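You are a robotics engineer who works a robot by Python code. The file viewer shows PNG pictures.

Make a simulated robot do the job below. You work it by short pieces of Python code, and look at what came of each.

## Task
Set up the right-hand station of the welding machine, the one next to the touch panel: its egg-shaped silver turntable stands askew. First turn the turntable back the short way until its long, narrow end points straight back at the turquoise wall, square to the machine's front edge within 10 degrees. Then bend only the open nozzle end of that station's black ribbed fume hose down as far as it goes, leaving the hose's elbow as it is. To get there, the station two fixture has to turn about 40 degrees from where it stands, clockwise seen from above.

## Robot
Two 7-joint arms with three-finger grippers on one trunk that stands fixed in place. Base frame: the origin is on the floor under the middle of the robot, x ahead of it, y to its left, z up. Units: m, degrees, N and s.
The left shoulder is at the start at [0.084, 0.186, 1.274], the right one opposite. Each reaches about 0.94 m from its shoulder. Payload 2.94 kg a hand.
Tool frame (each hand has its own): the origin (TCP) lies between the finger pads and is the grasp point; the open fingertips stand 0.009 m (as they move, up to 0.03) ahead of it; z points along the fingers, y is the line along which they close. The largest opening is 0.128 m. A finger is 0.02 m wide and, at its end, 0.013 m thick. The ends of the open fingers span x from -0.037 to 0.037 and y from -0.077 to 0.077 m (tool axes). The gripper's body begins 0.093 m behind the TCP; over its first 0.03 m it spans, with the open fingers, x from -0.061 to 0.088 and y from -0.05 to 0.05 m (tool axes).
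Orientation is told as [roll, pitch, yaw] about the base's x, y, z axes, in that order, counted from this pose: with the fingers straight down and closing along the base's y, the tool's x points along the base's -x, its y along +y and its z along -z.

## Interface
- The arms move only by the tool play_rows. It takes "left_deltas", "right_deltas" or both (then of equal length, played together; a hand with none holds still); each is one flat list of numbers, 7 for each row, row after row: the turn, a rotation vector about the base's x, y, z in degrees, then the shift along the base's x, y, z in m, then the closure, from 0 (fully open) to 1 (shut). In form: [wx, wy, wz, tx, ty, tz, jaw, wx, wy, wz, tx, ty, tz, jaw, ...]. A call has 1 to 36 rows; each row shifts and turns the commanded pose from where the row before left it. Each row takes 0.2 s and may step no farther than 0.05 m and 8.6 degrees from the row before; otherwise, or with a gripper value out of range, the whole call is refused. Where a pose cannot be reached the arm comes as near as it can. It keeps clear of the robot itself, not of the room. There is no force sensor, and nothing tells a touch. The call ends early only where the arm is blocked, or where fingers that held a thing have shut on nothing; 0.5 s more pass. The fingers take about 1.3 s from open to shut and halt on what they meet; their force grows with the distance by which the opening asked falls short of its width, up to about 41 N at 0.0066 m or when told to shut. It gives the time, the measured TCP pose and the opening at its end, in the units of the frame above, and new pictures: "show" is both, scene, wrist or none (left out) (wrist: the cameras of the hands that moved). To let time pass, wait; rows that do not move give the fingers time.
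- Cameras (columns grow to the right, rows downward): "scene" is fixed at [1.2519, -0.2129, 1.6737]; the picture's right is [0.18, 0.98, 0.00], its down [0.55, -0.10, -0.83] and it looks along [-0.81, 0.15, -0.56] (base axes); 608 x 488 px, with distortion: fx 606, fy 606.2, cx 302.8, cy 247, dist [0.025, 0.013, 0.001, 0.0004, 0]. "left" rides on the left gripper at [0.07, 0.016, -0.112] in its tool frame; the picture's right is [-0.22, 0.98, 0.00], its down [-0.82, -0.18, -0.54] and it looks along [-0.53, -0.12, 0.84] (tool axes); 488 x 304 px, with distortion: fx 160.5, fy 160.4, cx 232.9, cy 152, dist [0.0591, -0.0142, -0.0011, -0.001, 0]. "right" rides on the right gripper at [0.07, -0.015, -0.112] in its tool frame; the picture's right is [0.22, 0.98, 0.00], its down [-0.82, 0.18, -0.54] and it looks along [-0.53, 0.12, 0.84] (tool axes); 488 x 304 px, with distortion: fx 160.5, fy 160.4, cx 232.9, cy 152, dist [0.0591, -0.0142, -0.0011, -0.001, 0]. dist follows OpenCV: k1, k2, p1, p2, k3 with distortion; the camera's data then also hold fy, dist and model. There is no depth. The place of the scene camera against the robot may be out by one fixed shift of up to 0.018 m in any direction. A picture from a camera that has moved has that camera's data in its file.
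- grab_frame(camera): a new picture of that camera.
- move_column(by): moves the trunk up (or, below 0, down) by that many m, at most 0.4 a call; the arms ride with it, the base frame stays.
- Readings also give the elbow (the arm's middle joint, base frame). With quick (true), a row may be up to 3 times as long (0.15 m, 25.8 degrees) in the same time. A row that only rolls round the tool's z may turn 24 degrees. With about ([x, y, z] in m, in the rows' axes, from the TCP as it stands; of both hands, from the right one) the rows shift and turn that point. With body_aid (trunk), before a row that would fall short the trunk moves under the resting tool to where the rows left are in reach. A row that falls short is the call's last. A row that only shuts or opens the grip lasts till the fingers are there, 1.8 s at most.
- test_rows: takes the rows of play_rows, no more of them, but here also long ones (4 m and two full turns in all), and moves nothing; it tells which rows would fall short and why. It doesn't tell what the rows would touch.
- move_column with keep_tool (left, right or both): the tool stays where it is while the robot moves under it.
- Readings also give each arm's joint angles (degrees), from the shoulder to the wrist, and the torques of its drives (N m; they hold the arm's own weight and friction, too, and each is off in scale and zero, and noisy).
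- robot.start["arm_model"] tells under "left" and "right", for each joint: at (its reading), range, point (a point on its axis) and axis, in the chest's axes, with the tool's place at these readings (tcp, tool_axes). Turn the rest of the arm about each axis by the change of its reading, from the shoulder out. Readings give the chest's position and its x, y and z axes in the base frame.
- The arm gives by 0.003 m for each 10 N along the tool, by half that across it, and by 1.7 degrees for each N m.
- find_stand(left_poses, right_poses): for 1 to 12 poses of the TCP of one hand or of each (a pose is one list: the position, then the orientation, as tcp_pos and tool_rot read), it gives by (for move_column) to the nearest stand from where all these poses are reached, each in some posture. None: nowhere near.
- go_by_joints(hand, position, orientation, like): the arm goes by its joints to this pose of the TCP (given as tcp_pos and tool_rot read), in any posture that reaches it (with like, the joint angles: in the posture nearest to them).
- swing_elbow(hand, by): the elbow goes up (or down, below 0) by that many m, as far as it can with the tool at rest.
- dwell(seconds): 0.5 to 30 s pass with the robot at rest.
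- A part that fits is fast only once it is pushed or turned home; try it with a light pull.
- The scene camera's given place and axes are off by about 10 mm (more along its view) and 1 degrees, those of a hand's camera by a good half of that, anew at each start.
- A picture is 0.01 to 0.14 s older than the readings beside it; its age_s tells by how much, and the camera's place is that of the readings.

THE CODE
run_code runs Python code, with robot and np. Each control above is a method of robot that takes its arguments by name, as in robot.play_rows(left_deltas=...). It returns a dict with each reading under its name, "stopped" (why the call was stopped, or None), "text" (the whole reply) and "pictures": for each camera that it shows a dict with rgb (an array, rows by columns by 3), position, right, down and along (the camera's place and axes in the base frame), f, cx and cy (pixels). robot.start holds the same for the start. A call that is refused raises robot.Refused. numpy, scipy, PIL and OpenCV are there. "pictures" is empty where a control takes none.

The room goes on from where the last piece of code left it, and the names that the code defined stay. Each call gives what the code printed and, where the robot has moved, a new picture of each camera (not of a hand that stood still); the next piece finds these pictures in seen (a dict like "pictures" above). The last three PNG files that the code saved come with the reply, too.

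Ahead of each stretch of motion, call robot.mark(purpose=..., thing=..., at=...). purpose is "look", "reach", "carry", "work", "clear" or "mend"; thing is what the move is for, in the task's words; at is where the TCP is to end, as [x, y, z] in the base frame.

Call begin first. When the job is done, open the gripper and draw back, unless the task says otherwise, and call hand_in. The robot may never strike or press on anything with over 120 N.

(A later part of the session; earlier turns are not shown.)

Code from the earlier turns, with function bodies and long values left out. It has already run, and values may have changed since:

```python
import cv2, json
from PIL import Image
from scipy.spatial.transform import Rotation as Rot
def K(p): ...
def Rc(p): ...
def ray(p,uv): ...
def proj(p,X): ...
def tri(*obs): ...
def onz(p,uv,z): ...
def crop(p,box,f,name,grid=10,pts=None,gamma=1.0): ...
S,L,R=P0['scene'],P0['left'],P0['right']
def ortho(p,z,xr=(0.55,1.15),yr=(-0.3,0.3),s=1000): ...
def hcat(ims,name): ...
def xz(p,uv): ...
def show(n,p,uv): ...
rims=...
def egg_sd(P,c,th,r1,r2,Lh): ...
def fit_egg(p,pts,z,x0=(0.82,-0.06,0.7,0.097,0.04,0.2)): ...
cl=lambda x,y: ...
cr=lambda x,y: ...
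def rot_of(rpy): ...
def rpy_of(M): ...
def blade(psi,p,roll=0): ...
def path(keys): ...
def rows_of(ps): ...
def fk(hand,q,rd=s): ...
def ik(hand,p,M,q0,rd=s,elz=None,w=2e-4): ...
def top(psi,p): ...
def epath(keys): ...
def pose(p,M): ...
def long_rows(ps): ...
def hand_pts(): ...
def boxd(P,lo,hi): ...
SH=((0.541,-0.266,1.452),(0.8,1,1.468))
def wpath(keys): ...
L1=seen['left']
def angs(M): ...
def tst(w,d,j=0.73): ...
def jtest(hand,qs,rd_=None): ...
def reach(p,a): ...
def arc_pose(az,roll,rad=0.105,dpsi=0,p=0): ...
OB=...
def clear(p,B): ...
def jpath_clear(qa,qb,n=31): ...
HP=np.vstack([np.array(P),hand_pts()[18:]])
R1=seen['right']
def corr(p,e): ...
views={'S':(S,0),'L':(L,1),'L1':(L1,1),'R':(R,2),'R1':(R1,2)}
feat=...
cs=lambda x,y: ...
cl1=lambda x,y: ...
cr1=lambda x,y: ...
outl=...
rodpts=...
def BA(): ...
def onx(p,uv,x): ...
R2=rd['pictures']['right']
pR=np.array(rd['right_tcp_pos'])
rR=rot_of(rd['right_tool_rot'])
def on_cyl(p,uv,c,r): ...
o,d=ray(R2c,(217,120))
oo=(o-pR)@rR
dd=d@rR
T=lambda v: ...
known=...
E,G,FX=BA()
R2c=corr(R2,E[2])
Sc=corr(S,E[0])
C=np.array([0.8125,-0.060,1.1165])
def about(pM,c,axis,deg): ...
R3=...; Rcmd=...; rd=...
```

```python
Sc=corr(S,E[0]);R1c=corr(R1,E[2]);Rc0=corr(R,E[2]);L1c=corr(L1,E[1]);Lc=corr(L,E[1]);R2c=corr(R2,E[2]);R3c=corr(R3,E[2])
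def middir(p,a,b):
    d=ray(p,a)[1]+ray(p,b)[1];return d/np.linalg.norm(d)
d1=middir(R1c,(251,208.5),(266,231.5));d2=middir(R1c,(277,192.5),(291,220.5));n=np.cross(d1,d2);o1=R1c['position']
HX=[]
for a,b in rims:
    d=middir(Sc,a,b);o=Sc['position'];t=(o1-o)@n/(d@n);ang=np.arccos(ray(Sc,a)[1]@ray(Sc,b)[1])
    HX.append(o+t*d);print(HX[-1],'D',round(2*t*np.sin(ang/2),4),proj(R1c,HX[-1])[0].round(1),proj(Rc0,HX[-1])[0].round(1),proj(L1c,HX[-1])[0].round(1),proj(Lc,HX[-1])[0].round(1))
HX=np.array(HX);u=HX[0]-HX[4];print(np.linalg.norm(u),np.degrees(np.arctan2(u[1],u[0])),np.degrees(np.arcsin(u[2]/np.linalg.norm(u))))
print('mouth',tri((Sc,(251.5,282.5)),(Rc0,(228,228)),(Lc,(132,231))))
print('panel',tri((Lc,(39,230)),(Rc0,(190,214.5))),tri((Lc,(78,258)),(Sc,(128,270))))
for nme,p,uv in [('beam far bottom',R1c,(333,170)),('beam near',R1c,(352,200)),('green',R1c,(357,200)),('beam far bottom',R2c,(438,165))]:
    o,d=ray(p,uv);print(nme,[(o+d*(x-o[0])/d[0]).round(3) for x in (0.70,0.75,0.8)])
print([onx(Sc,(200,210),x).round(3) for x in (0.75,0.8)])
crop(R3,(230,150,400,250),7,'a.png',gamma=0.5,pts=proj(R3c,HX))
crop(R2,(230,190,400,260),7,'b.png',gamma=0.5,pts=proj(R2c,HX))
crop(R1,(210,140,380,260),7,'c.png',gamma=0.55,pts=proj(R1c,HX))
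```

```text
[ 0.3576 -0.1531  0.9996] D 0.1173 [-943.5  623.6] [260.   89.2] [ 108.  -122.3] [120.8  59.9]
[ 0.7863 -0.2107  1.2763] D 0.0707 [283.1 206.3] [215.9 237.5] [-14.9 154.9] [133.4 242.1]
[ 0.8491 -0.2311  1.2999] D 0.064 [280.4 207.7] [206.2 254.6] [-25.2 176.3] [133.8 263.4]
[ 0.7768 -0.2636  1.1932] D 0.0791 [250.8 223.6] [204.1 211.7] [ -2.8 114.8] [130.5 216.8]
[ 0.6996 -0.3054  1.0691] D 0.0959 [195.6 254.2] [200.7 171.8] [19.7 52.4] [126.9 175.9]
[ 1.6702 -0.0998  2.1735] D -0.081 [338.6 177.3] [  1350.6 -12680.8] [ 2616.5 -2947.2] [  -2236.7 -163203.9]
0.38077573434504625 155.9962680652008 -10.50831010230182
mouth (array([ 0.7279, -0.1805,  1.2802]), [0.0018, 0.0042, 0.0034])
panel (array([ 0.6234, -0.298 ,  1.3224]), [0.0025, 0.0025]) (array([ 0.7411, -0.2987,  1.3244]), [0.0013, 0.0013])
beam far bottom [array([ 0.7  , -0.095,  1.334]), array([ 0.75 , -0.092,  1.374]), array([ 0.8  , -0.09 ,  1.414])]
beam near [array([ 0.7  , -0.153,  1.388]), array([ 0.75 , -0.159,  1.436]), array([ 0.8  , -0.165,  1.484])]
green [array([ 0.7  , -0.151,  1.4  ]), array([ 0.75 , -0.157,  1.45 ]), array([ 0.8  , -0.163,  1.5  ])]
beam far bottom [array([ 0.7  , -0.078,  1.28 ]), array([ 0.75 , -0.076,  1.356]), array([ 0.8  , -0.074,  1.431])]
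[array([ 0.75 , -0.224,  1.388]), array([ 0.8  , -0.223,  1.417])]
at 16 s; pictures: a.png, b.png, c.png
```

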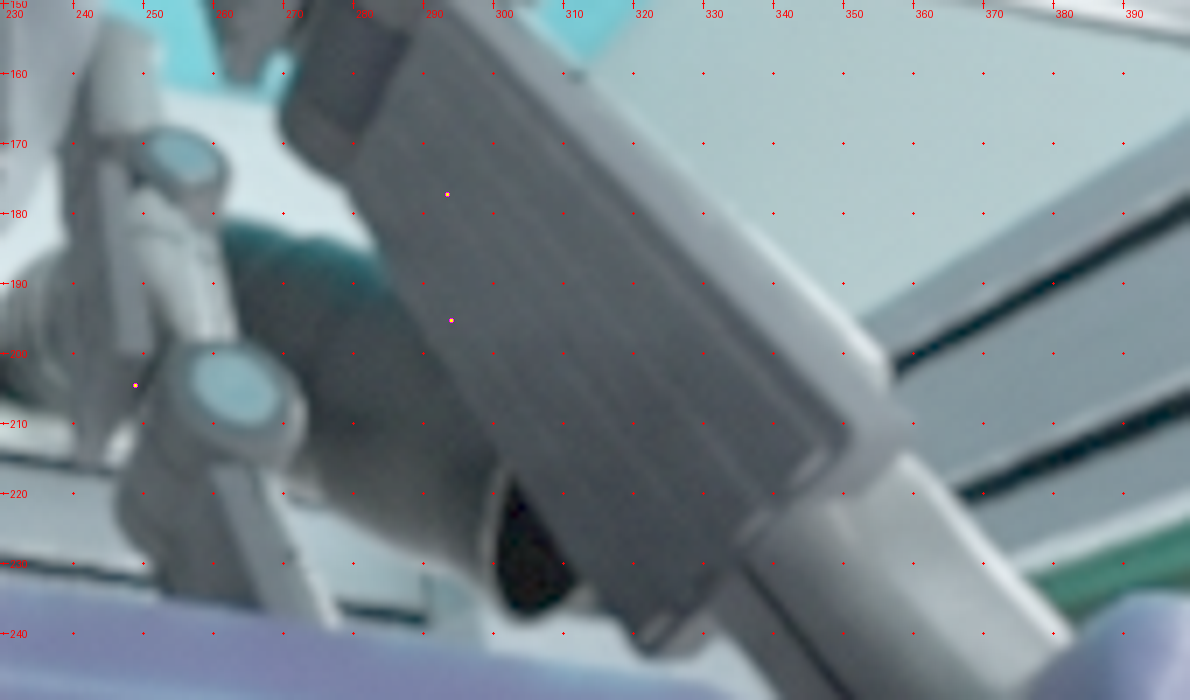

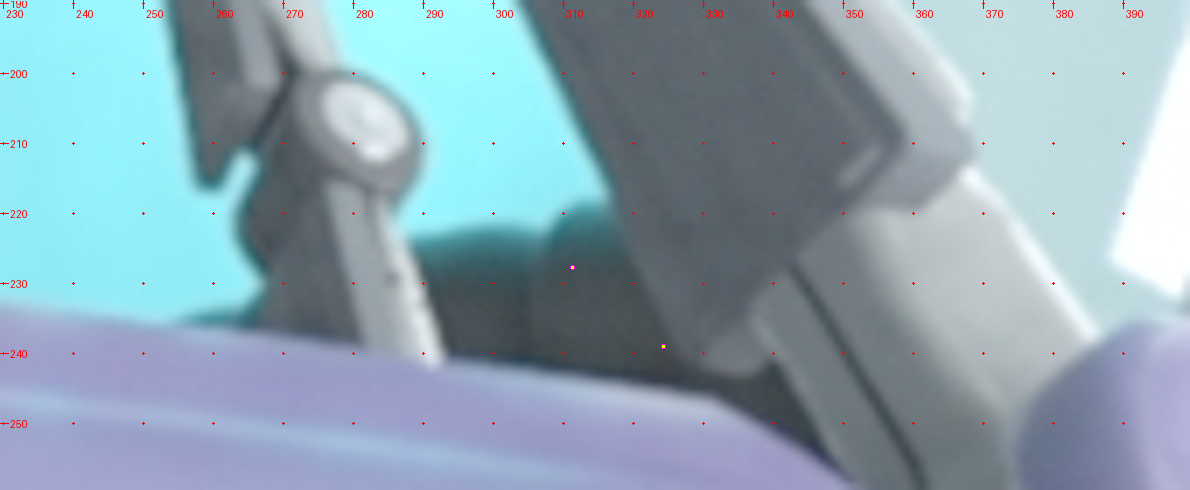

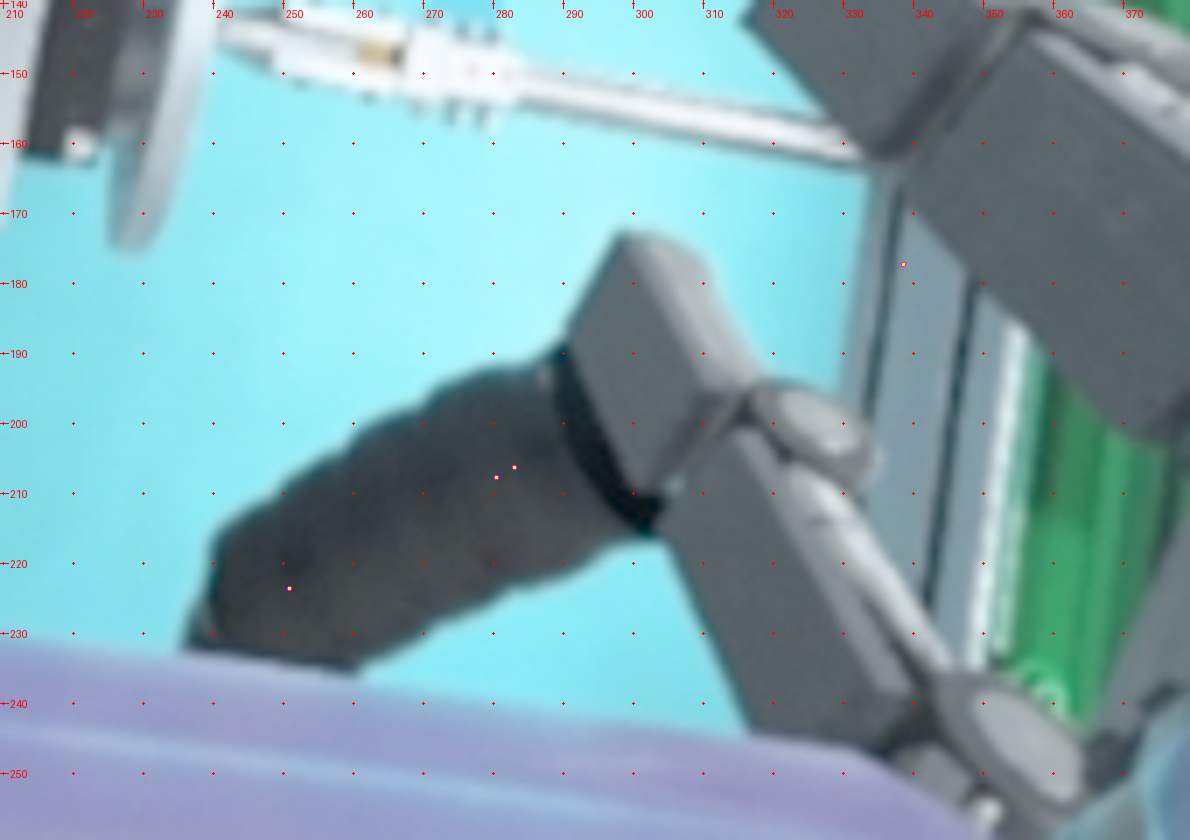

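```python
r1c=[(295,202.5),(276.5,209.7),(266,215.2),(255.5,221.5),(246.5,228.5)]
HX=[]
for (a,b),uv in zip(rims,r1c):
    m=(np.array(a)+b)/2;X,er=tri((Sc,m),(R1c,uv));ang=np.arccos(ray(Sc,a)[1]@ray(Sc,b)[1]);HX.append(X)
    print(X,er,'D',round(2*np.linalg.norm(X-Sc['position'])*np.sin(ang/2),4),'R',proj(Rc0,X)[0].round(1),'R3',proj(R3c,X)[0].round(1))
HX=np.array(HX)
for i,j in ((0,1),(1,2),(2,3),(3,4),(0,4)):
    u=HX[i]-HX[j];print(i,j,np.linalg.norm(u).round(3),np.degrees(np.arctan2(u[1],u[0])).round(),np.degrees(np.arcsin(u[2]/np.linalg.norm(u))).round())
def rimc(p,a,b,D):
    ang=np.arccos(ray(p,a)[1]@ray(p,b)[1]);return p['position']+middir(p,a,b)*D/2/np.sin(ang/2)
print([rimc(Sc,a,b,0.074).round(3) for a,b in rims[1:]])
lf=robot.grab_frame(camera='left')['pictures']['left'];crop(lf,(0,40,200,220),6,'a.png',gamma=0.7,pts=proj(L1c,HX))
```

```text
[ 0.6894 -0.1766  1.2525] [0.0003, 0.0003] D 0.0729 R [232.4 213.9] R3 [304.2 241.7]
[ 0.7442 -0.2107  1.2399] [0.0005, 0.0005] D 0.0773 R [218.9 219.6] R3 [280.7 212.8]
[ 0.7716 -0.235   1.2267] [0.001, 0.001] D 0.0768 R [211.  220.1] R3 [267.9 203.5]
[ 0.7923 -0.2621  1.2095] [0.0002, 0.0002] D 0.0764 R [203.2 218.3] R3 [255.6 198.9]
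[ 0.8081 -0.2881  1.192 ] [0.0015, 0.0015] D 0.0763 R [196.5 215.9] R3 [245.3 196.7]
0 1 0.066 148.0 11.0
1 2 0.039 138.0 20.0
2 3 0.038 127.0 27.0
3 4 0.035 121.0 30.0
0 4 0.174 137.0 20.0
[array([ 0.765, -0.21 ,  1.258]), array([ 0.789, -0.233,  1.242]), array([ 0.806, -0.26 ,  1.224]), array([ 0.822, -0.285,  1.206]), array([ 0.836, -0.321,  1.207])]
at 16 s; pictures: a.png
```

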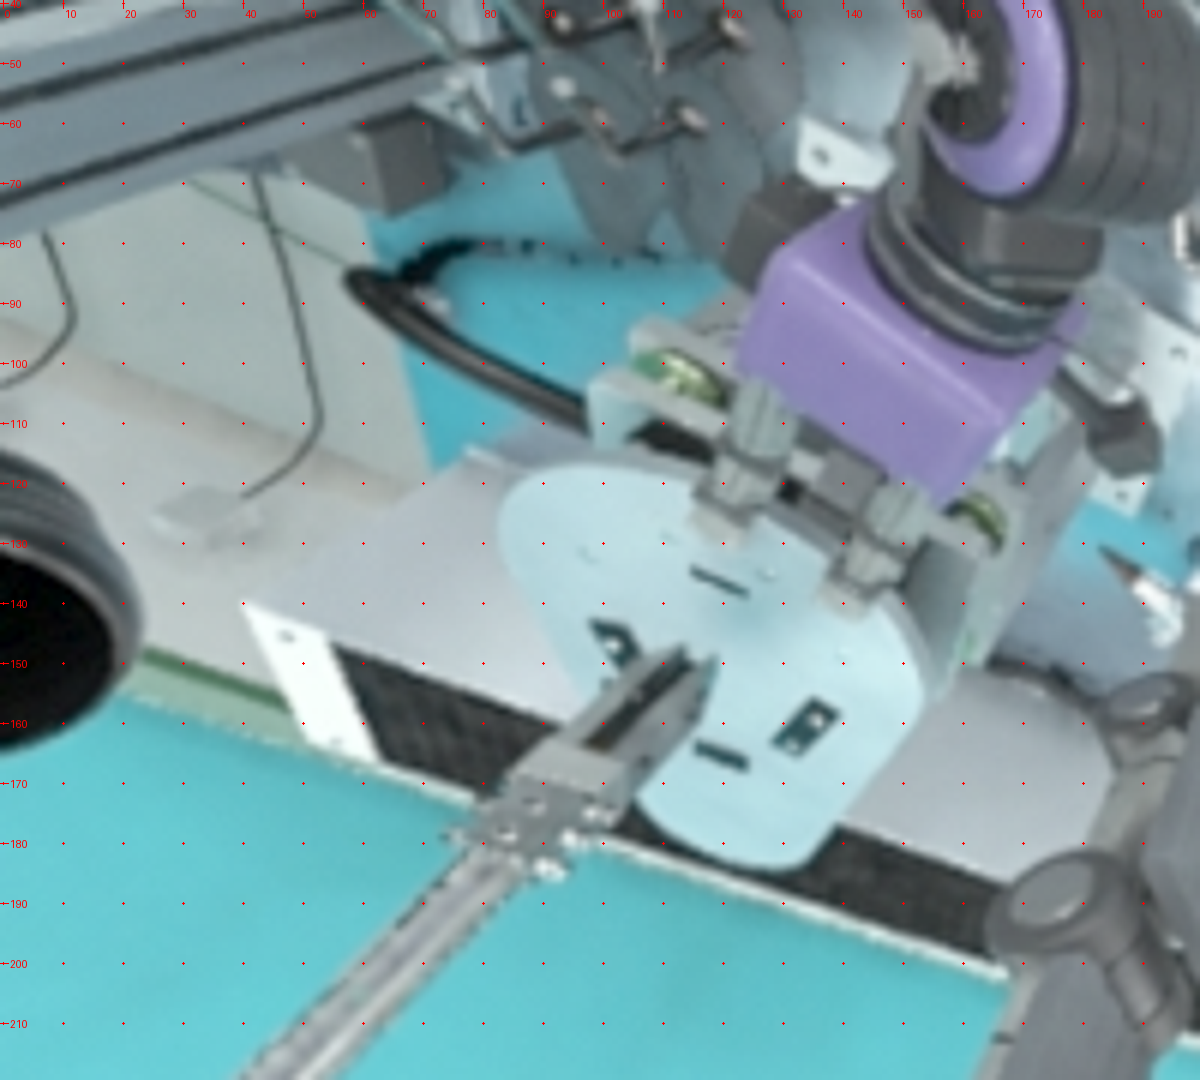

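```python
mouth=np.array([0.728,-0.180,1.280]);print(proj(R3c,mouth),proj(L1c,mouth),proj(R1c,mouth))
print('estop',tri((Lc,(41,212)),(Rc0,(150.5,189))))
print('pin tops',tri((Sc,(216,410)),(L1c,(106.8,40))))
HP=np.vstack([HP,[(-0.09,y,z) for y in (-0.025,0.025) for z in (-0.123,-0.15,-0.18)],[(0.11,y,z) for y in (-0.04,0.0) for z in (-0.11,-0.15)]])
axis_pts=np.array([mouth,(0.765,-0.21,1.258),(0.789,-0.233,1.242),(0.806,-0.26,1.224),(0.822,-0.285,1.206),(0.836,-0.321,1.207)])
def hose_surface(ap):
    out=[]
    for a,b in zip(ap[:-1],ap[1:]):
        u=(a-b)/np.linalg.norm(a-b);e1=np.cross(u,(0,0,1));e1/=np.linalg.norm(e1);e2=np.cross(u,e1)
        for t in np.linspace(0,1,8):
            for an in np.arange(0,6.28,0.2): out.append(a+(b-a)*t+0.037*(np.cos(an)*e1+np.sin(an)*e2))
    return np.array(out)
HS=hose_surface(axis_pts)
def hand_to(P,p,M,j):
    Q=(P-p)@M;h=0.064*(1-j);tip=0.03 if j>0.4 else 0.009+j/0.4*0.021
    return min(boxd(Q,(-0.037,h,-0.093),(0.037,h+0.02,tip)),boxd(Q,(-0.012,-h-0.02,-0.093),(0.012,-h,tip)),boxd(Q,(-0.061,-0.05,-0.19),(0.1,0.05,-0.093)))
OB2={'shield':SH,'shield2':OB['shield2'],'panel':((0.615,-0.65,1.318),(0.76,-0.295,1.56)),'estop':((0.635,-0.47,1.1),(0.8,-0.38,1.32)),'pins':((0.59,-0.42,0.8),(0.9,-0.2,0.99)),'beam':OB['beam']}
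def clear2(p,B):
    P=HP@B.T+p; d={k:boxd(P,*v) for k,v in OB2.items()};k=min(d,key=d.get);return k,round(d[k],3)
Gn=np.array([0.757,-0.205,1.262]);A0=(17,4,15);Mn=blade(*A0);gp=Gn-Mn[:,2]*0.003
pc,Mc,_=Rcmd;a0=angs(Mc)
ps=epath([(0,pc,a0,0.66),(3,pc-Mc[:,2]*0.055+(0,0,0.001),a0,0.66),(7,(0.635,-0.125,1.19),(1,2,7),0.3),(12,gp-Mn[:,2]*0.105,A0,0.05),(16,gp-Mn[:,2]*0.02,A0,0.05),(18,gp,A0,0.1)]);ps[0]=(pc,Mc,0.66)
q=np.array(rd['right_joint angles'])
for p,M,j in ps:
    q,e=ik('right',p,M,q,rd);print(p.round(3),q.round(0),round(e,4),clear2(p,M),'hose',round(hand_to(HS,p,M,j),3))
Pv=np.array([0.824,-0.288,1.204]);hax=-np.array([np.cos(np.radians(32)),np.sin(np.radians(32)),0])
arc=[(*about(ps[-1],Pv,hax,a),0.3) for a in range(7,71,7)]
for p,M,j in arc:
    q,e=ik('right',p,M,q,rd);print(p.round(3),np.round(angs(M)),q.round(0),round(e,4),clear2(p,M))
print(robot.test_rows(right_deltas=rows_of(ps+arc))['text'])
```

```text
[[312.1965 218.7296]] [[-12.0452 144.7737]] [[297.4938 201.1051]]
estop (array([ 0.6568, -0.4294,  1.2304]), [0.0019, 0.0019])
pin tops (array([ 0.621 , -0.2141,  0.9582]), [0.0237, 0.0237])
[ 0.712 -0.025  1.116] [ 59.  14. -31. 104. -47. -75. 147.] 0.0 ('pins', 0.157) hose 0.128
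[ 0.69  -0.015  1.117] [ 57.  13. -33. 107. -48. -78. 146.] 0.0 ('pins', 0.166) hose 0.137
[ 0.672 -0.012  1.117] [ 56.  12. -34. 110. -50. -79. 145.] 0.0 ('pins', 0.171) hose 0.143
[ 0.659 -0.011  1.118] [ 55.  12. -35. 112. -50. -81. 144.] 0.0 ('pins', 0.174) hose 0.146
[ 0.65  -0.024  1.126] [ 53.  15. -33. 117. -45. -79. 143.] 0.0 ('pins', 0.163) hose 0.131
[ 0.642 -0.055  1.146] [ 51.  20. -29. 125. -36. -77. 140.] 0.0 ('pins', 0.147) hose 0.099
[ 0.637 -0.093  1.169] [ 50.  26. -23. 131. -25. -76. 138.] 0.0 ('pins', 0.14) hose 0.064
[ 0.635 -0.125  1.19 ] [ 49.  32. -16. 134. -13. -74. 137.] 0.0 ('panel', 0.132) hose 0.047
[ 0.636 -0.153  1.209] [ 48.  37.  -9. 135.  -2. -71. 136.] 0.0 ('panel', 0.097) hose 0.038
[ 0.639 -0.182  1.23 ] [ 47.  42.  -2. 135.  10. -68. 135.] 0.0 ('panel', 0.06) hose 0.039
[ 0.643 -0.209  1.25 ] [ 46.  46.   5. 133.  22. -64. 133.] 0.0 ('panel', 0.029) hose 0.046
[ 0.648 -0.229  1.264] [ 46.  50.   9. 130.  32. -60. 131.] 0.0 ('panel', 0.006) hose 0.056
[ 0.654 -0.236  1.27 ] [ 46.  52.  11. 127.  39. -57. 128.] 0.0 ('panel', -0.004) hose 0.061
[ 0.668 -0.233  1.269] [ 47.  51.   9. 124.  38. -57. 128.] 0.0 ('panel', -0.009) hose 0.049
[ 0.692 -0.226  1.267] [ 51.  50.   6. 120.  37. -55. 127.] 0.0 ('panel', -0.002) hose 0.032
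[ 0.717 -0.218  1.265] [ 54.  49.   4. 116.  36. -54. 126.] 0.0 ('panel', 0.006) hose 0.019
[ 0.735 -0.212  1.264] [ 56.  48.   2. 113.  35. -53. 125.] 0.0 ('panel', 0.007) hose 0.017
[ 0.746 -0.208  1.263] [ 58.  47.   1. 111.  34. -52. 124.] 0.0 ('panel', 0.008) hose 0.015
[ 0.754 -0.206  1.262] [ 58.  47.  -0. 109.  34. -51. 124.] 0.0 ('panel', 0.008) hose 0.014
[ 0.751 -0.201  1.249] [17.  2.  8.] [ 56.  47.  -2. 111.  30. -48. 120.] 0.0 ('panel', 0.018)
[ 0.748 -0.197  1.235] [16.  0.  1.] [ 54.  47.  -4. 111.  26. -43. 117.] 0.0 ('panel', 0.029)
[ 0.747 -0.194  1.22 ] [17. -2. -5.] [ 52.  47.  -5. 111.  22. -39. 114.] 0.0 ('panel', 0.042)
[ 0.746 -0.193  1.205] [ 17.  -3. -12.] [ 50.  47.  -7. 111.  19. -34. 110.] 0.0 ('estop', 0.054)
[ 0.747 -0.194  1.191] [ 17.  -5. -19.] [ 48.  47.  -8. 109.  15. -29. 107.] 0.0 ('estop', 0.052)
[ 0.748 -0.196  1.176] [ 18.  -7. -26.] [ 47.  48.  -9. 108.  11. -24. 103.] 0.0 ('estop', 0.05)
[ 0.75  -0.2    1.162] [ 19.  -9. -32.] [ 45.  48. -10. 105.   7. -19. 100.] 0.0 ('estop', 0.046)
[ 0.753 -0.205  1.148] [ 20. -10. -39.] [ 45.  48. -11. 103.   3. -13.  97.] 0.0 ('pins', 0.029)
[ 0.758 -0.211  1.135] [ 21. -11. -46.] [ 44.  47. -11.  99.  -1.  -8.  94.] 0.0 ('pins', 0.009)
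[ 0.762 -0.219  1.124] [ 23. -13. -53.] [ 44.  47. -11.  96.  -5.  -2.  90.] 0.0 ('pins', -0.009)
every row is in reach
at 16 s; pictures: scene
```

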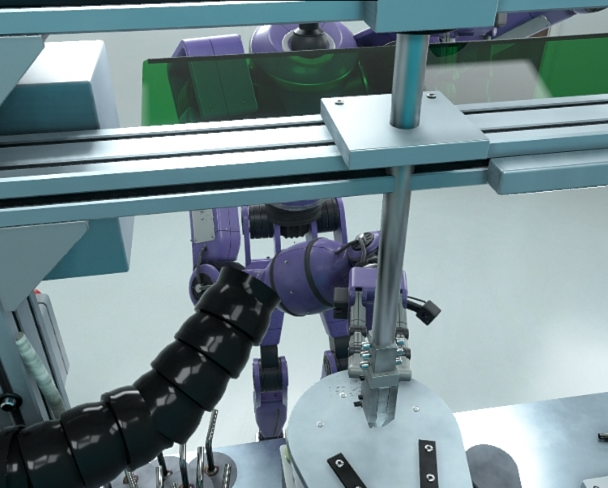

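```python
A0=(7,0,20);Mn=blade(*A0);gp=Gn-Mn[:,2]*0.003+(0,0,0.002)
ps=epath([(0,pc,a0,0.66),(3,pc-Mc[:,2]*0.055+(0,0,0.001),a0,0.66),(7,(0.638,-0.12,1.195),(-4,0,10),0.3),(11,(0.655,-0.195,1.265),(4,0,20),0.0)]);ps[0]=(pc,Mc,0.66)
psb=epath([(0,ps[-1][0],(4,0,20),0),(4,gp-Mn[:,2]*0.02,A0,0),(6,gp,A0,0.1)])[1:]
for p,M,j in ps+psb: print(p.round(3),clear2(p,M),'hose',round(hand_to(HS,p,M,j),3))
arc=[(*about(psb[-1],Pv,hax,a),0.3) for a in range(7,71,7)]
print([clear2(p,M) for p,M,j in arc])
print(robot.test_rows(right_deltas=rows_of(ps+psb+arc))['text'])
```

```text
[ 0.712 -0.025  1.116] ('pins', 0.157) hose 0.128
[ 0.69  -0.015  1.117] ('pins', 0.166) hose 0.137
[ 0.671 -0.012  1.117] ('pins', 0.171) hose 0.143
[ 0.659 -0.011  1.118] ('pins', 0.174) hose 0.146
[ 0.651 -0.024  1.127] ('pins', 0.165) hose 0.131
[ 0.644 -0.054  1.147] ('pins', 0.151) hose 0.098
[ 0.64  -0.09   1.173] ('pins', 0.146) hose 0.064
[ 0.638 -0.12   1.195] ('beam', 0.128) hose 0.049
[ 0.639 -0.141  1.213] ('panel', 0.104) hose 0.045
[ 0.642 -0.161  1.231] ('panel', 0.078) hose 0.044
[ 0.647 -0.179  1.248] ('panel', 0.054) hose 0.047
[ 0.655 -0.195  1.265] ('panel', 0.035) hose 0.056
[ 0.68  -0.2    1.265] ('panel', 0.027) hose 0.038
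[ 0.701 -0.204  1.264] ('panel', 0.022) hose 0.027
[ 0.72  -0.207  1.264] ('panel', 0.019) hose 0.022
[ 0.734 -0.208  1.264] ('panel', 0.017) hose 0.022
[ 0.746 -0.207  1.264] ('panel', 0.018) hose 0.019
[ 0.754 -0.205  1.264] ('panel', 0.02) hose 0.016
[('panel', 0.032), ('panel', 0.045), ('panel', 0.059), ('panel', 0.073), ('estop', 0.069), ('estop', 0.063), ('pins', 0.036), ('pins', 0.006), ('pins', -0.015), ('pins', -0.033)]
every row is in reach
at 16 s; pictures: scene
```

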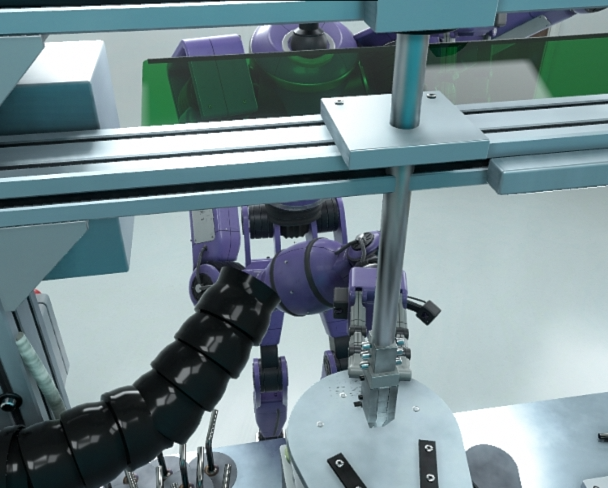

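```python
robot.mark(purpose='clear',thing='egg-shaped silver turntable',at=[float(x) for x in ps[2][0]])
rd=robot.play_rows(right_deltas=[0,0,0,0,0,0,0.7]+rows_of([(p,M,0.7) for p,M,j in ps[:3]]));print(rd['stopped'],rd['right_tcp_pos'],rd['right_finger_gap'])
if rd['stopped'] is None:
    robot.mark(purpose='reach',thing='open nozzle end of the black ribbed fume hose',at=[float(x) for x in ps[-1][0]])
    rd=robot.play_rows(right_deltas=rows_of(ps[2:]),show='both');print(rd['text']);Rcmd=ps[-1]
    S4=rd['pictures']['scene'];R4=rd['pictures']['right'];R4c=corr(R4,E[2])
    crop(R4,(120,40,380,250),4,'a.png',grid=20,gamma=0.55,pts=proj(R4c,axis_pts))
```

```text
None [0.6701, -0.0105, 1.1159] 0.0387
t: 19.5
left_tcp_pos: [0.4301, 0.1526, 1.3437]
left_tool_rot: [-10.6, -10.5, 42.6]
left_finger_gap: 0.035
left_joint angles: [155.4, 85.0, -85.5, 118.1, -58.9, 97.9, -70.7]
left_joint torques: [14.12, -3.1, 8.11, -7.0, -0.27, -0.03, 0.08]
left_elbow: [0.2402, 0.4529, 1.4699]
right_tcp_pos: [0.6536, -0.1948, 1.2642]
right_tool_rot: [89.8, 19.9, -85.9]
right_finger_gap: 0.1283
right_joint angles: [51.8, 36.2, 1.8, 132.7, 8.4, -70.7, 138.8]
right_joint torques: [18.67, 7.36, 5.32, 5.19, -1.28, 1.93, -0.19]
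right_elbow: [0.2862, -0.3684, 0.9954]
right joints allow a turn about the tool's z of: [90.0, -240.0]
trunk travel left (down, up): [-0.456, 0.091]
chest position: [0.0402, 0.0002, 1.2512]
chest axes: [[0.917, 0.0, -0.399], [0.0, 1.0, 0.0001], [0.399, -0.0001, 0.917]]
at 19 s; pictures: scene, right, a.png
```

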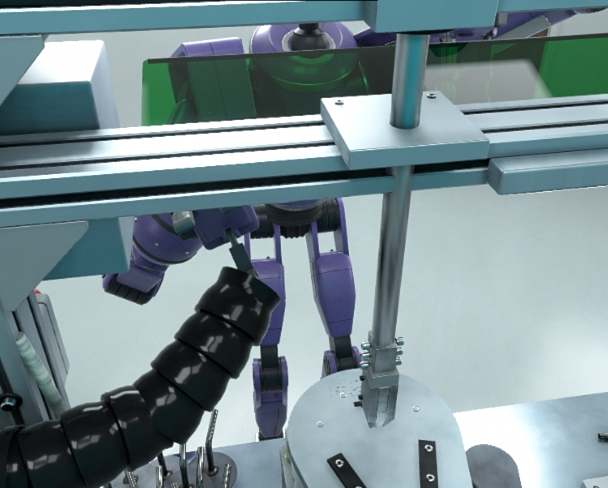

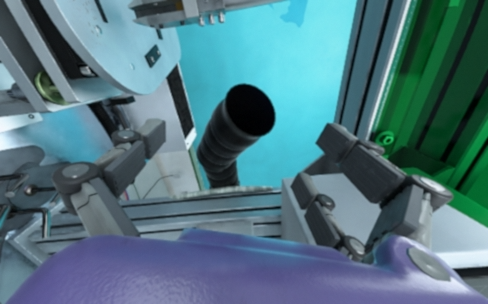

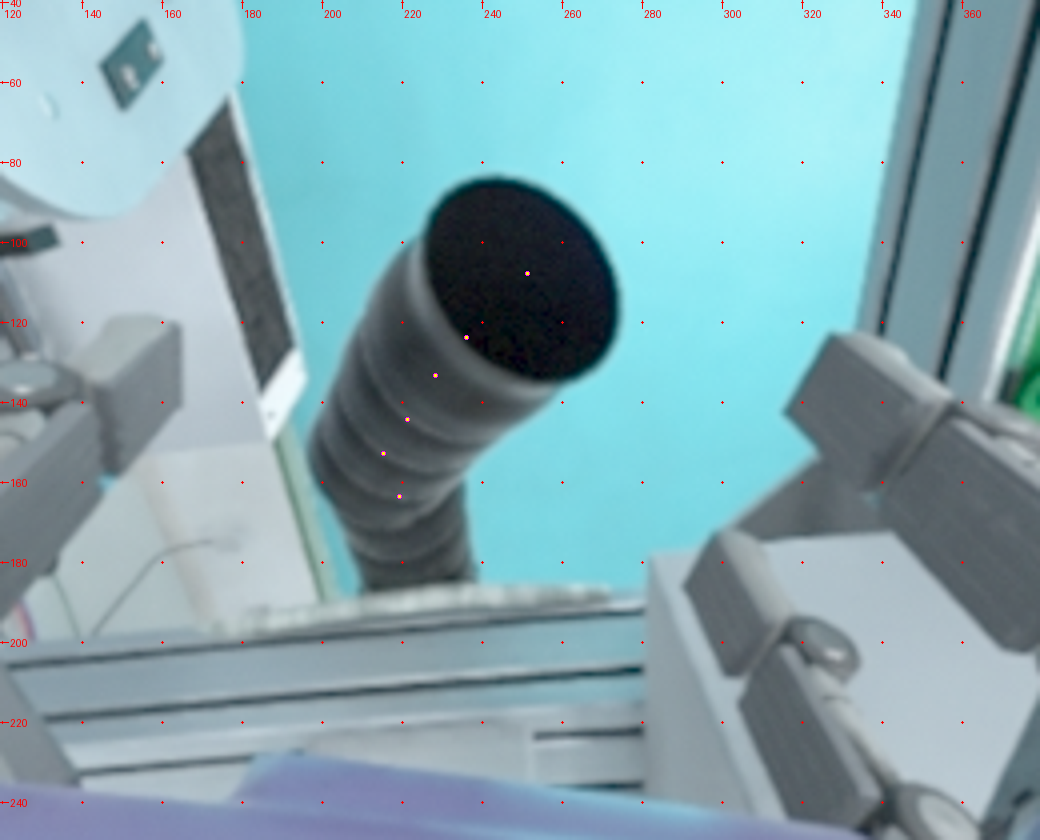

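```python
r4c=[(249.3,109.3),(233,124.5),(225.5,135),(219,145.5),(215,154),(219.5,165)]
HX=[]
for (a,b),uv in zip(rims,r4c):
    m=(np.array(a)+b)/2;X,er=tri((Sc,m),(R4c,uv));ang=np.arccos(ray(Sc,a)[1]@ray(Sc,b)[1]);HX.append(X)
    print(X,er,'D',round(2*np.linalg.norm(X-Sc['position'])*np.sin(ang/2),4))
HX=np.array(HX)
for i,j in ((0,1),(1,2),(2,3),(3,4),(4,5),(0,4)):
    u=HX[i]-HX[j];print(i,j,np.linalg.norm(u).round(3),np.degrees(np.arctan2(u[1],u[0])).round(),np.degrees(np.arcsin(u[2]/np.linalg.norm(u))).round())
print('panel back corner',tri((R4c,(281.5,178)),(Sc,(128,270))))
def mask(p): 
    g=p['rgb'].astype(float).max(2);return g
d=np.abs(cv2.GaussianBlur(mask(S4),(3,3),0)-cv2.GaussianBlur(mask(S),(3,3),0));Image.fromarray(np.clip(d*3,0,255).astype(np.uint8)).save('a.png')
crop(R4,(180,70,290,200),8,'b.png',grid=10,gamma=0.45,pts=proj(R4c,HX))
```

```text
[ 0.7209 -0.1793  1.2769] [0.0003, 0.0003] D 0.0687
[ 0.7611 -0.2098  1.2538] [0.0009, 0.0009] D 0.0747
[ 0.7839 -0.2335  1.2374] [0.0003, 0.0003] D 0.0749
[ 0.8028 -0.2606  1.2199] [0.0003, 0.0003] D 0.0747
[ 0.8202 -0.2858  1.2049] [0.0009, 0.0009] D 0.0742
[ 0.8351 -0.3226  1.2063] [0.0014, 0.0014] D 0.0742
0 1 0.055 143.0 25.0
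1 2 0.037 134.0 27.0
2 3 0.037 125.0 28.0
3 4 0.034 125.0 26.0
4 5 0.04 112.0 -2.0
0 4 0.162 133.0 26.0
panel back corner (array([ 0.737 , -0.2986,  1.3197]), [0.0006, 0.0006])
at 19 s; pictures: a.png, b.png
```

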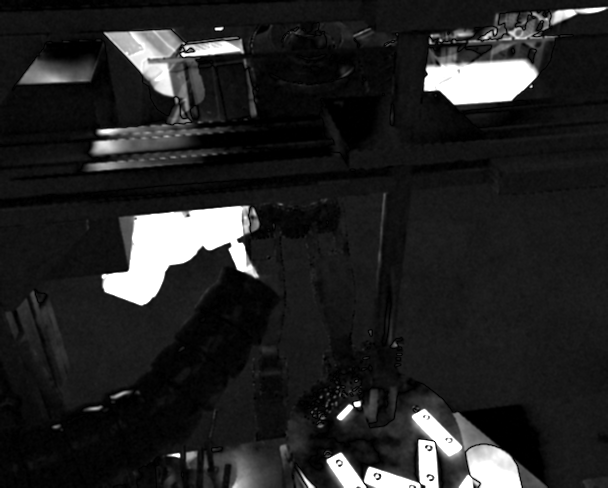

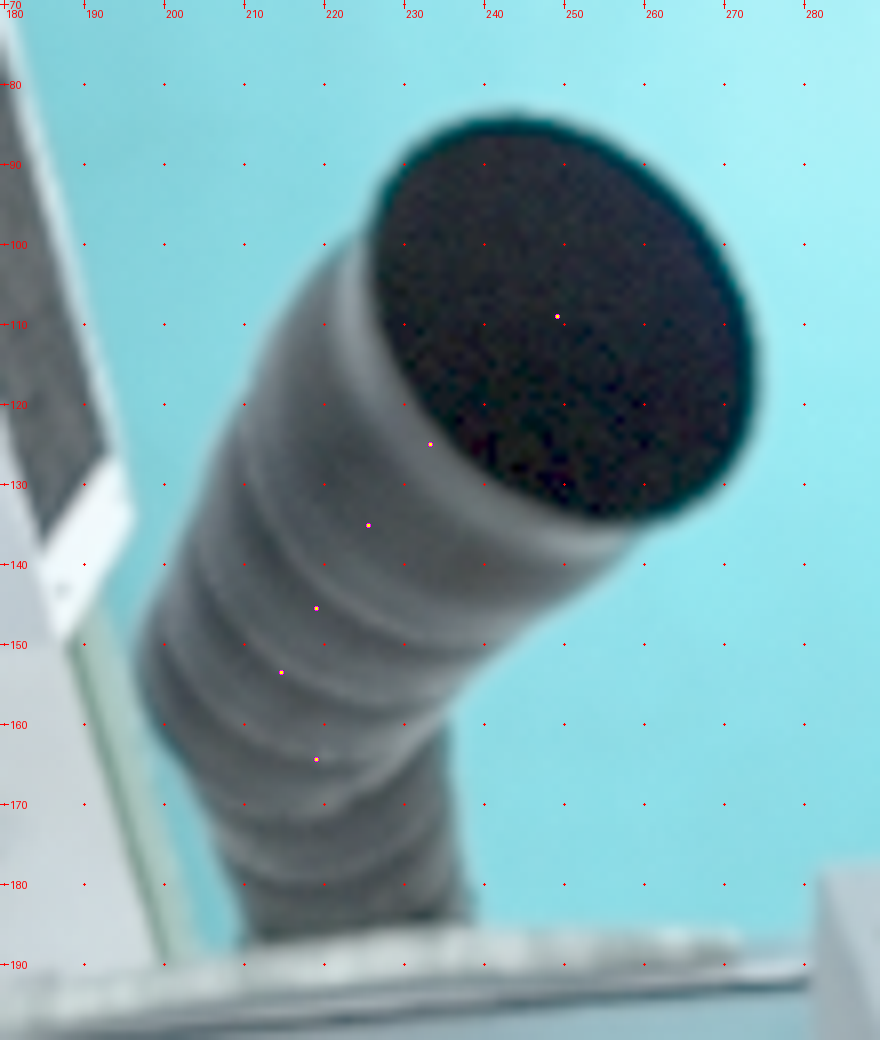

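```python
Pv=HX[4].copy();hax=-np.array([np.cos(np.radians(30)),np.sin(np.radians(30)),0])
HSn=hose_surface(HX[:5])
def Qh(a): return Rot.from_rotvec(hax*np.radians(a)).as_matrix()
Hc=HX[1]+(HX[0]-HX[1])*0.5     # axis point under the outer finger
JAW=0.27;hh=0.064*(1-JAW)
def hand_at(a,extra=0.0):
    M=blade(7+a*0.2,0,20-1.05*a);c=Pv+Qh(a)@(Hc-Pv)
    p=c-M@np.array([0.027,hh-0.037,-0.005])
    Q=((HSn-Pv)@Qh(a).T+Pv-p)@M
    m=(Q[:,0]>0.017)&(Q[:,0]<0.037)&(Q[:,2]<0.024)
    p=p+M[:,1]*(Q[m,1].max()-hh+extra)
    return p,M,JAW
def gaps(a,p,M):
    Q=((HSn-Pv)@Qh(a).T+Pv-p)@M;zz=Q[:,2]<0.024
    g=lambda lo,hi:Q[(Q[:,0]>lo)&(Q[:,0]<hi)&zz,1]
    return np.round([hh-g(0.017,0.037).max(),hh-g(-0.037,-0.017).max(initial=-1),g(-0.01,0.01).min()+hh],4)
for a in range(0,71,10):
    p,M,j=hand_at(a);print(a,p,gaps(a,p,M),clear2(p,M),'mouth',Pv+Qh(a)@(HX[0]-Pv))
gp,Mn,_=hand_at(0,0.003)
ps=epath([(0,Rcmd[0],(4,0,20),0),(3,gp-Mn[:,2]*0.025+(0,0.002,0.003),(7,0,20),0.05),(6,gp,(7,0,20),JAW)])
HS=hose_surface(HX)
for p,M,j in ps: print(p.round(3),clear2(p,M),'hose',round(hand_to(HS,p,M,j),3))
print(robot.test_rows(right_deltas=rows_of(ps+[hand_at(a) for a in range(5,71,5)]))['text'])
```

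```text
0 [ 0.7488 -0.2169  1.2498] [-0.      0.0128  0.0085] ('panel', 0.009) mouth [ 0.7209 -0.1793  1.2769]
10 [ 0.7456 -0.2113  1.2319] [0.     0.0104 0.0105] ('panel', 0.027) mouth [ 0.7157 -0.1703  1.2512]
20 [ 0.7443 -0.2085  1.2133] [-0.      0.009   0.0124] ('panel', 0.045) mouth [ 0.7129 -0.1654  1.224 ]
30 [ 0.745  -0.2085  1.1948] [-0.      0.0069  0.0134] ('estop', 0.049) mouth [ 0.7124 -0.1646  1.1963]
40 [ 0.7476 -0.211   1.1768] [-0.      0.0065  0.0144] ('estop', 0.041) mouth [ 0.7144 -0.168   1.1689]
50 [ 0.7519 -0.2161  1.1598] [0.     0.006  0.0145] ('estop', 0.035) mouth [ 0.7187 -0.1754  1.1425]
60 [ 0.7576 -0.2233  1.1443] [0.     0.0065 0.0141] ('estop', 0.029) mouth [ 0.7252 -0.1867  1.118 ]
70 [ 0.7646 -0.2327  1.1306] [0.     0.0072 0.0135] ('estop', 0.012) mouth [ 0.7337 -0.2016  1.0962]
[ 0.655 -0.195  1.265] ('panel', 0.035) hose 0.052
[ 0.684 -0.207  1.261] ('panel', 0.02) hose 0.032
[ 0.708 -0.215  1.258] ('panel', 0.011) hose 0.021
[ 0.724 -0.219  1.256] ('panel', 0.006) hose 0.018
[ 0.736 -0.219  1.254] ('panel', 0.006) hose 0.013
[ 0.745 -0.219  1.253] ('panel', 0.006) hose 0.008
[ 0.749 -0.218  1.253] ('panel', 0.007) hose 0.003
every row is in reach
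at 19 s; pictures: scene
```

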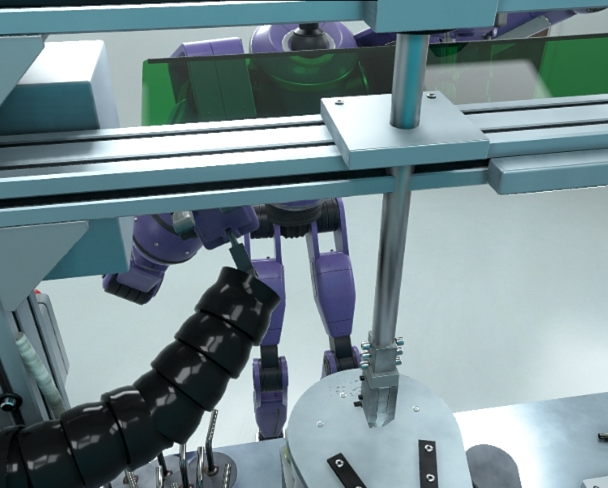

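```python
Hc=HX[1]+(HX[0]-HX[1])*0.66
def hand_at(a,extra=0.0):
    M=blade(4+a*0.15,0,20-1.05*a);c=Pv+Qh(a)@(Hc-Pv)
    p=c-M@np.array([0.027,hh-0.037,-0.005])
    Q=((HSn-Pv)@Qh(a).T+Pv-p)@M
    m=(Q[:,0]>0.017)&(Q[:,0]<0.037)&(Q[:,2]<0.024)
    return p+M[:,1]*(Q[m,1].max()-hh+extra),M,JAW
def clear3(p,B,j):
    H=HP.copy();H[:12,1]-=np.sign(H[:12,1])*0.064*j*np.where(H[:12,2]<-0.05,0.8,1);P=H@B.T+p
    d={k:boxd(P,*v) for k,v in OB2.items()};k=min(d,key=d.get);return k,round(d[k],3)
gp,Mn,_=hand_at(0,0.003)
ps=epath([(0,Rcmd[0],(4,0,20),0),(3,gp-Mn[:,2]*0.025+(0,0.004,0.001),(4,0,20),0.2),(6,gp,(4,0,20),JAW)])
c1=[clear3(p,M,max(j-0.1,0))[1] for p,M,j in ps];c2=[round(hand_to(HS,p,M,j),3) for p,M,j in ps];print(c1,c2)
print([(gaps(a,*hand_at(a)[:2]),clear3(*hand_at(a))) for a in (0,20,40,60)])
if min(c1)>0.012 and min(c2)>0:
    robot.mark(purpose='reach',thing='open nozzle end of the black ribbed fume hose',at=[float(x) for x in gp])
    rd=robot.play_rows(right_deltas=rows_of(ps),show='both');Rcmd=ps[-1];print(rd['stopped'],rd['right_tcp_pos'],gp,rd['right_joint torques'])
    S5=rd['pictures']['scene'];R5=rd['pictures']['right'];rd_free=rd
    if rd['stopped'] is None:
        ps=[Rcmd]+[hand_at(a) for a in (1,4.5,8.5,12)]
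        robot.mark(purpose='work',thing='open nozzle end of the black ribbed fume hose',at=[float(x) for x in ps[-1][0]])
        rd=robot.play_rows(right_deltas=rows_of(ps),show='both');Rcmd=ps[-1];print(rd['text'],Rcmd[0],rpy_of(Rcmd[1]))
        S6=rd['pictures']['scene'];R6=rd['pictures']['right']
def overlay(pic,a,name):
    g=cv2.Canny(cv2.GaussianBlur((255*(S['rgb'].astype(float).mean(2)/255)**0.5).astype(np.uint8),(3,3),0),50,110)>0
    q=dict(pic);im=pic['rgb'].copy();im[g]=(im[g]*0.5+np.array([127,0,0])).astype(im.dtype);q['rgb']=im
    crop(q,(0,230,330,488),4,name,grid=0,gamma=0.6,pts=proj(Sc,(HX[:5]-Pv)@Qh(a).T+Pv))
overlay(S6,12,'a.png')
```

```text
[0.035, 0.026, 0.02, 0.019, 0.018, 0.018, 0.018] [0.052, 0.029, 0.013, 0.007, 0.006, 0.004, 0.003]
[(array([-0.    ,  0.0137,  0.0076]), ('panel', 0.024)), (array([-0.    ,  0.0108,  0.013 ]), ('panel', 0.051)), (array([0.    , 0.006 , 0.0149]), ('estop', 0.061)), (array([0.    , 0.0046, 0.0159]), ('pins', 0.045))]
None [0.7395, -0.2123, 1.2553] [ 0.7412 -0.2133  1.2562] [22.96, 8.88, 5.6, 6.38, -1.03, 1.93, -0.13]
t: 22.4
left_tcp_pos: [0.4296, 0.1529, 1.3439]
left_tool_rot: [-10.6, -10.5, 42.6]
left_finger_gap: 0.035
left_joint angles: [155.5, 85.0, -85.4, 118.0, -58.9, 98.0, -70.7]
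left_joint torques: [14.71, -3.42, 8.59, -6.85, -0.39, -0.12, 0.06]
left_elbow: [0.2411, 0.4516, 1.4685]
right_tcp_pos: [0.7343, -0.204, 1.2321]
right_tool_rot: [90.3, 7.7, -84.2]
right_finger_gap: 0.0935
right_joint angles: [53.3, 40.8, -3.4, 116.8, 8.7, -54.2, 130.8]
right_joint torques: [19.59, 9.8, 6.18, 5.09, -0.65, 0.86, -0.22]
right_elbow: [0.2932, -0.3852, 1.0151]
right joints allow a turn about the tool's z of: [120.0, -200.0]
trunk travel left (down, up): [-0.456, 0.091]
chest position: [0.0398, 0.0005, 1.2507]
chest axes: [[0.9167, 0.0, -0.3995], [0.0, 1.0, -0.0001], [0.3995, 0.0001, 0.9167]] [ 0.7369 -0.2056  1.2303] [ 90.    7.4 -84.2]
at 22 s; pictures: scene, right, a.png
```

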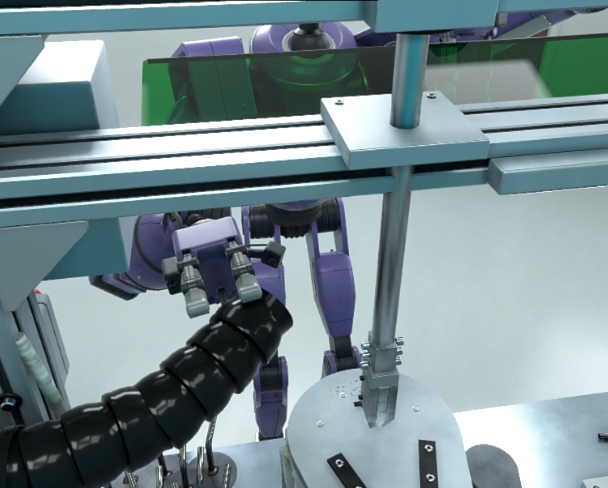

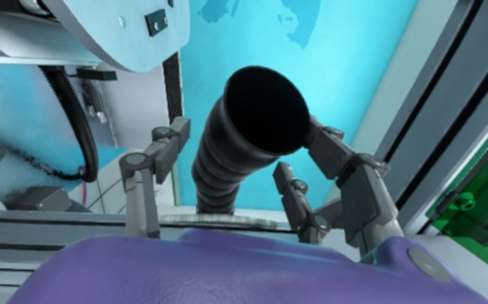

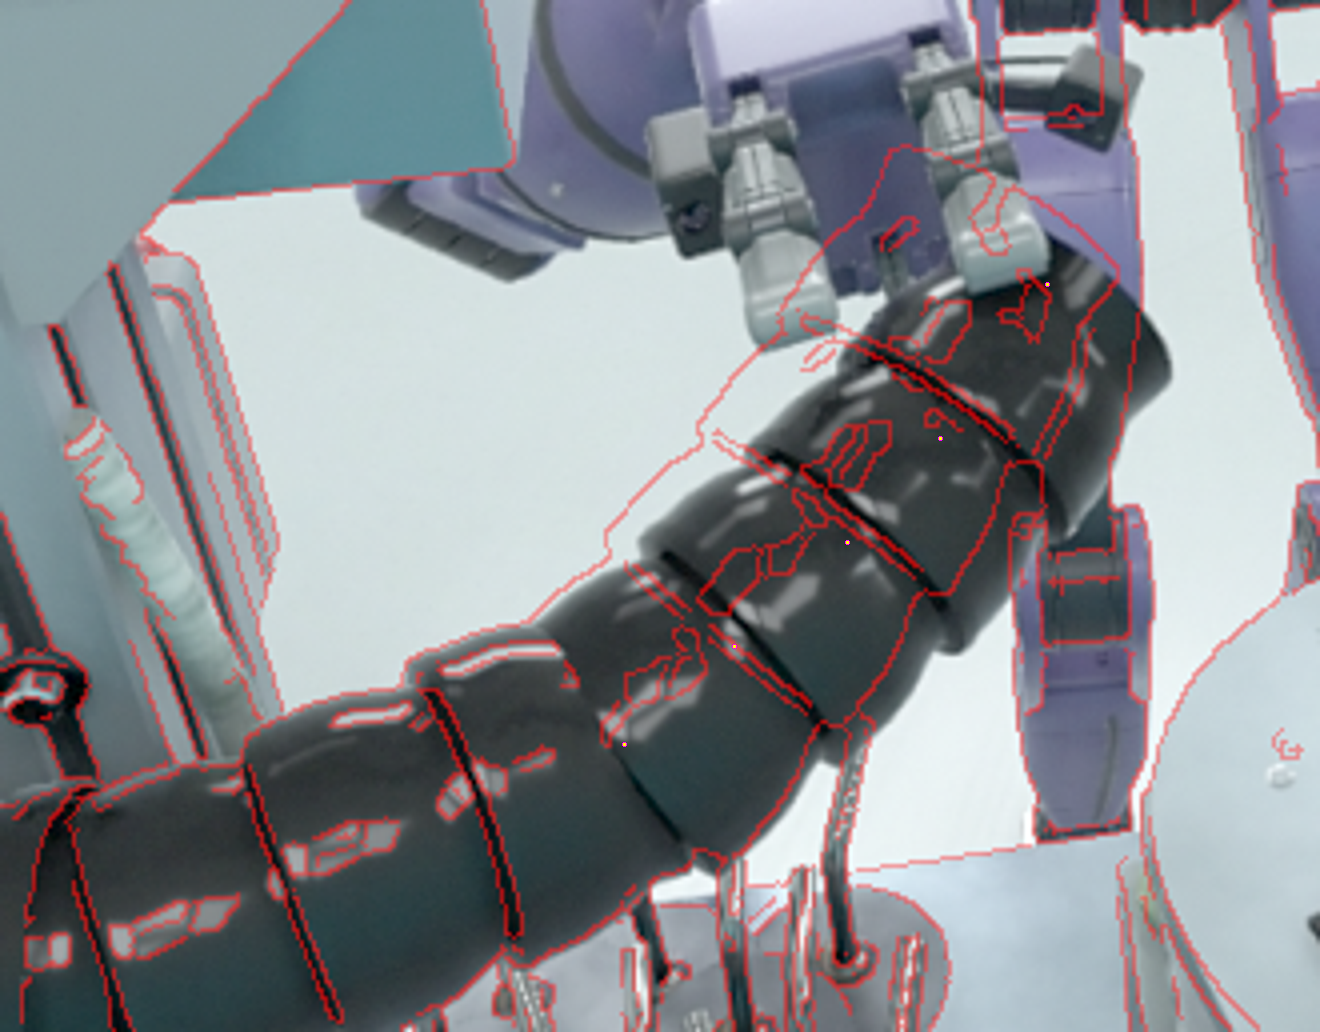

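```python
def gray(p): return (p['rgb'].astype(np.float32).mean(2)/255)**0.5
def elbow_shift(pic):
    T_=gray(S)[392:450,62:128];I=gray(pic)[377:465,47:143];r=cv2.matchTemplate(I,T_,cv2.TM_CCOEFF_NORMED);_,m,_,l=cv2.minMaxLoc(r);return l[0]-15,l[1]-15,round(m,2)
log={}
def step_to(seq):
    global rd,Rcmd,cur
    ps=[Rcmd]+[hand_at(a) for a in seq]
    robot.mark(purpose='work',thing='open nozzle end of the black ribbed fume hose',at=[float(x) for x in ps[-1][0]])
    rd=robot.play_rows(right_deltas=rows_of(ps),show='scene');Rcmd=ps[-1];cur=seq[-1];log[cur]=rd
    dev=(np.array(rd['right_tcp_pos'])-Rcmd[0])@Rcmd[1];es=elbow_shift(rd['pictures']['scene'])
    dr=Rot.from_matrix(Rcmd[1].T@rot_of(rd['right_tool_rot'])).as_rotvec(degrees=True)
    print(cur,'dev',dev,'rot',dr.round(1),'gap',rd['right_finger_gap'],'tq',rd['right_joint torques'],'elbow',es,rd['stopped'])
    return rd['stopped'] is None and dev[1]<0.0036 and rd['right_finger_gap']<0.0952 and max(abs(es[0]),abs(es[1]))<=1
for seq in [(15,18.5,22),(24,26.5),(29,31),(33,35),(37,39),(41,43),(45,47),(49,51),(53,55)]:
    if not step_to(seq):break
overlay(rd['pictures']['scene'],cur,'a.png')
```

```text
22 dev [ 0.0001  0.0027 -0.0017] rot [-0.5 -0.1  0.5] gap 0.0935 tq [19.0, 9.15, 6.45, 5.06, -0.9, 0.53, -0.27] elbow (0, 1, 0.98) None
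26.5 dev [ 0.0017  0.0011 -0.002 ] rot [-0.4 -0.3  0.4] gap 0.0935 tq [18.44, 9.51, 6.11, 5.06, -0.54, 1.02, -0.31] elbow (0, 1, 0.98) None
31 dev [ 0.0025  0.0011 -0.0034] rot [-0.3 -0.1  0.6] gap 0.0935 tq [18.5, 10.56, 7.29, 4.86, -0.85, 0.75, -0.2] elbow (0, 1, 0.98) None
35 dev [ 0.0007  0.0031 -0.0022] rot [-0.2  0.2  0.8] gap 0.0935 tq [18.54, 10.51, 7.0, 4.69, -0.85, 0.67, -0.32] elbow (0, 1, 0.98) None
39 dev [ 0.0009  0.0017 -0.0016] rot [-0.3 -0.   0.4] gap 0.0935 tq [18.68, 10.53, 7.23, 5.21, -0.78, 0.82, -0.26] elbow (0, 1, 0.99) None
43 dev [-0.002   0.0089 -0.0019] rot [-0.4 -0.4  1.2] gap 0.0951 tq [10.02, 9.31, 3.25, 1.69, 0.28, -1.66, -0.9] elbow (0, 1, 0.98) None
at 27 s; pictures: scene, right, a.png
```

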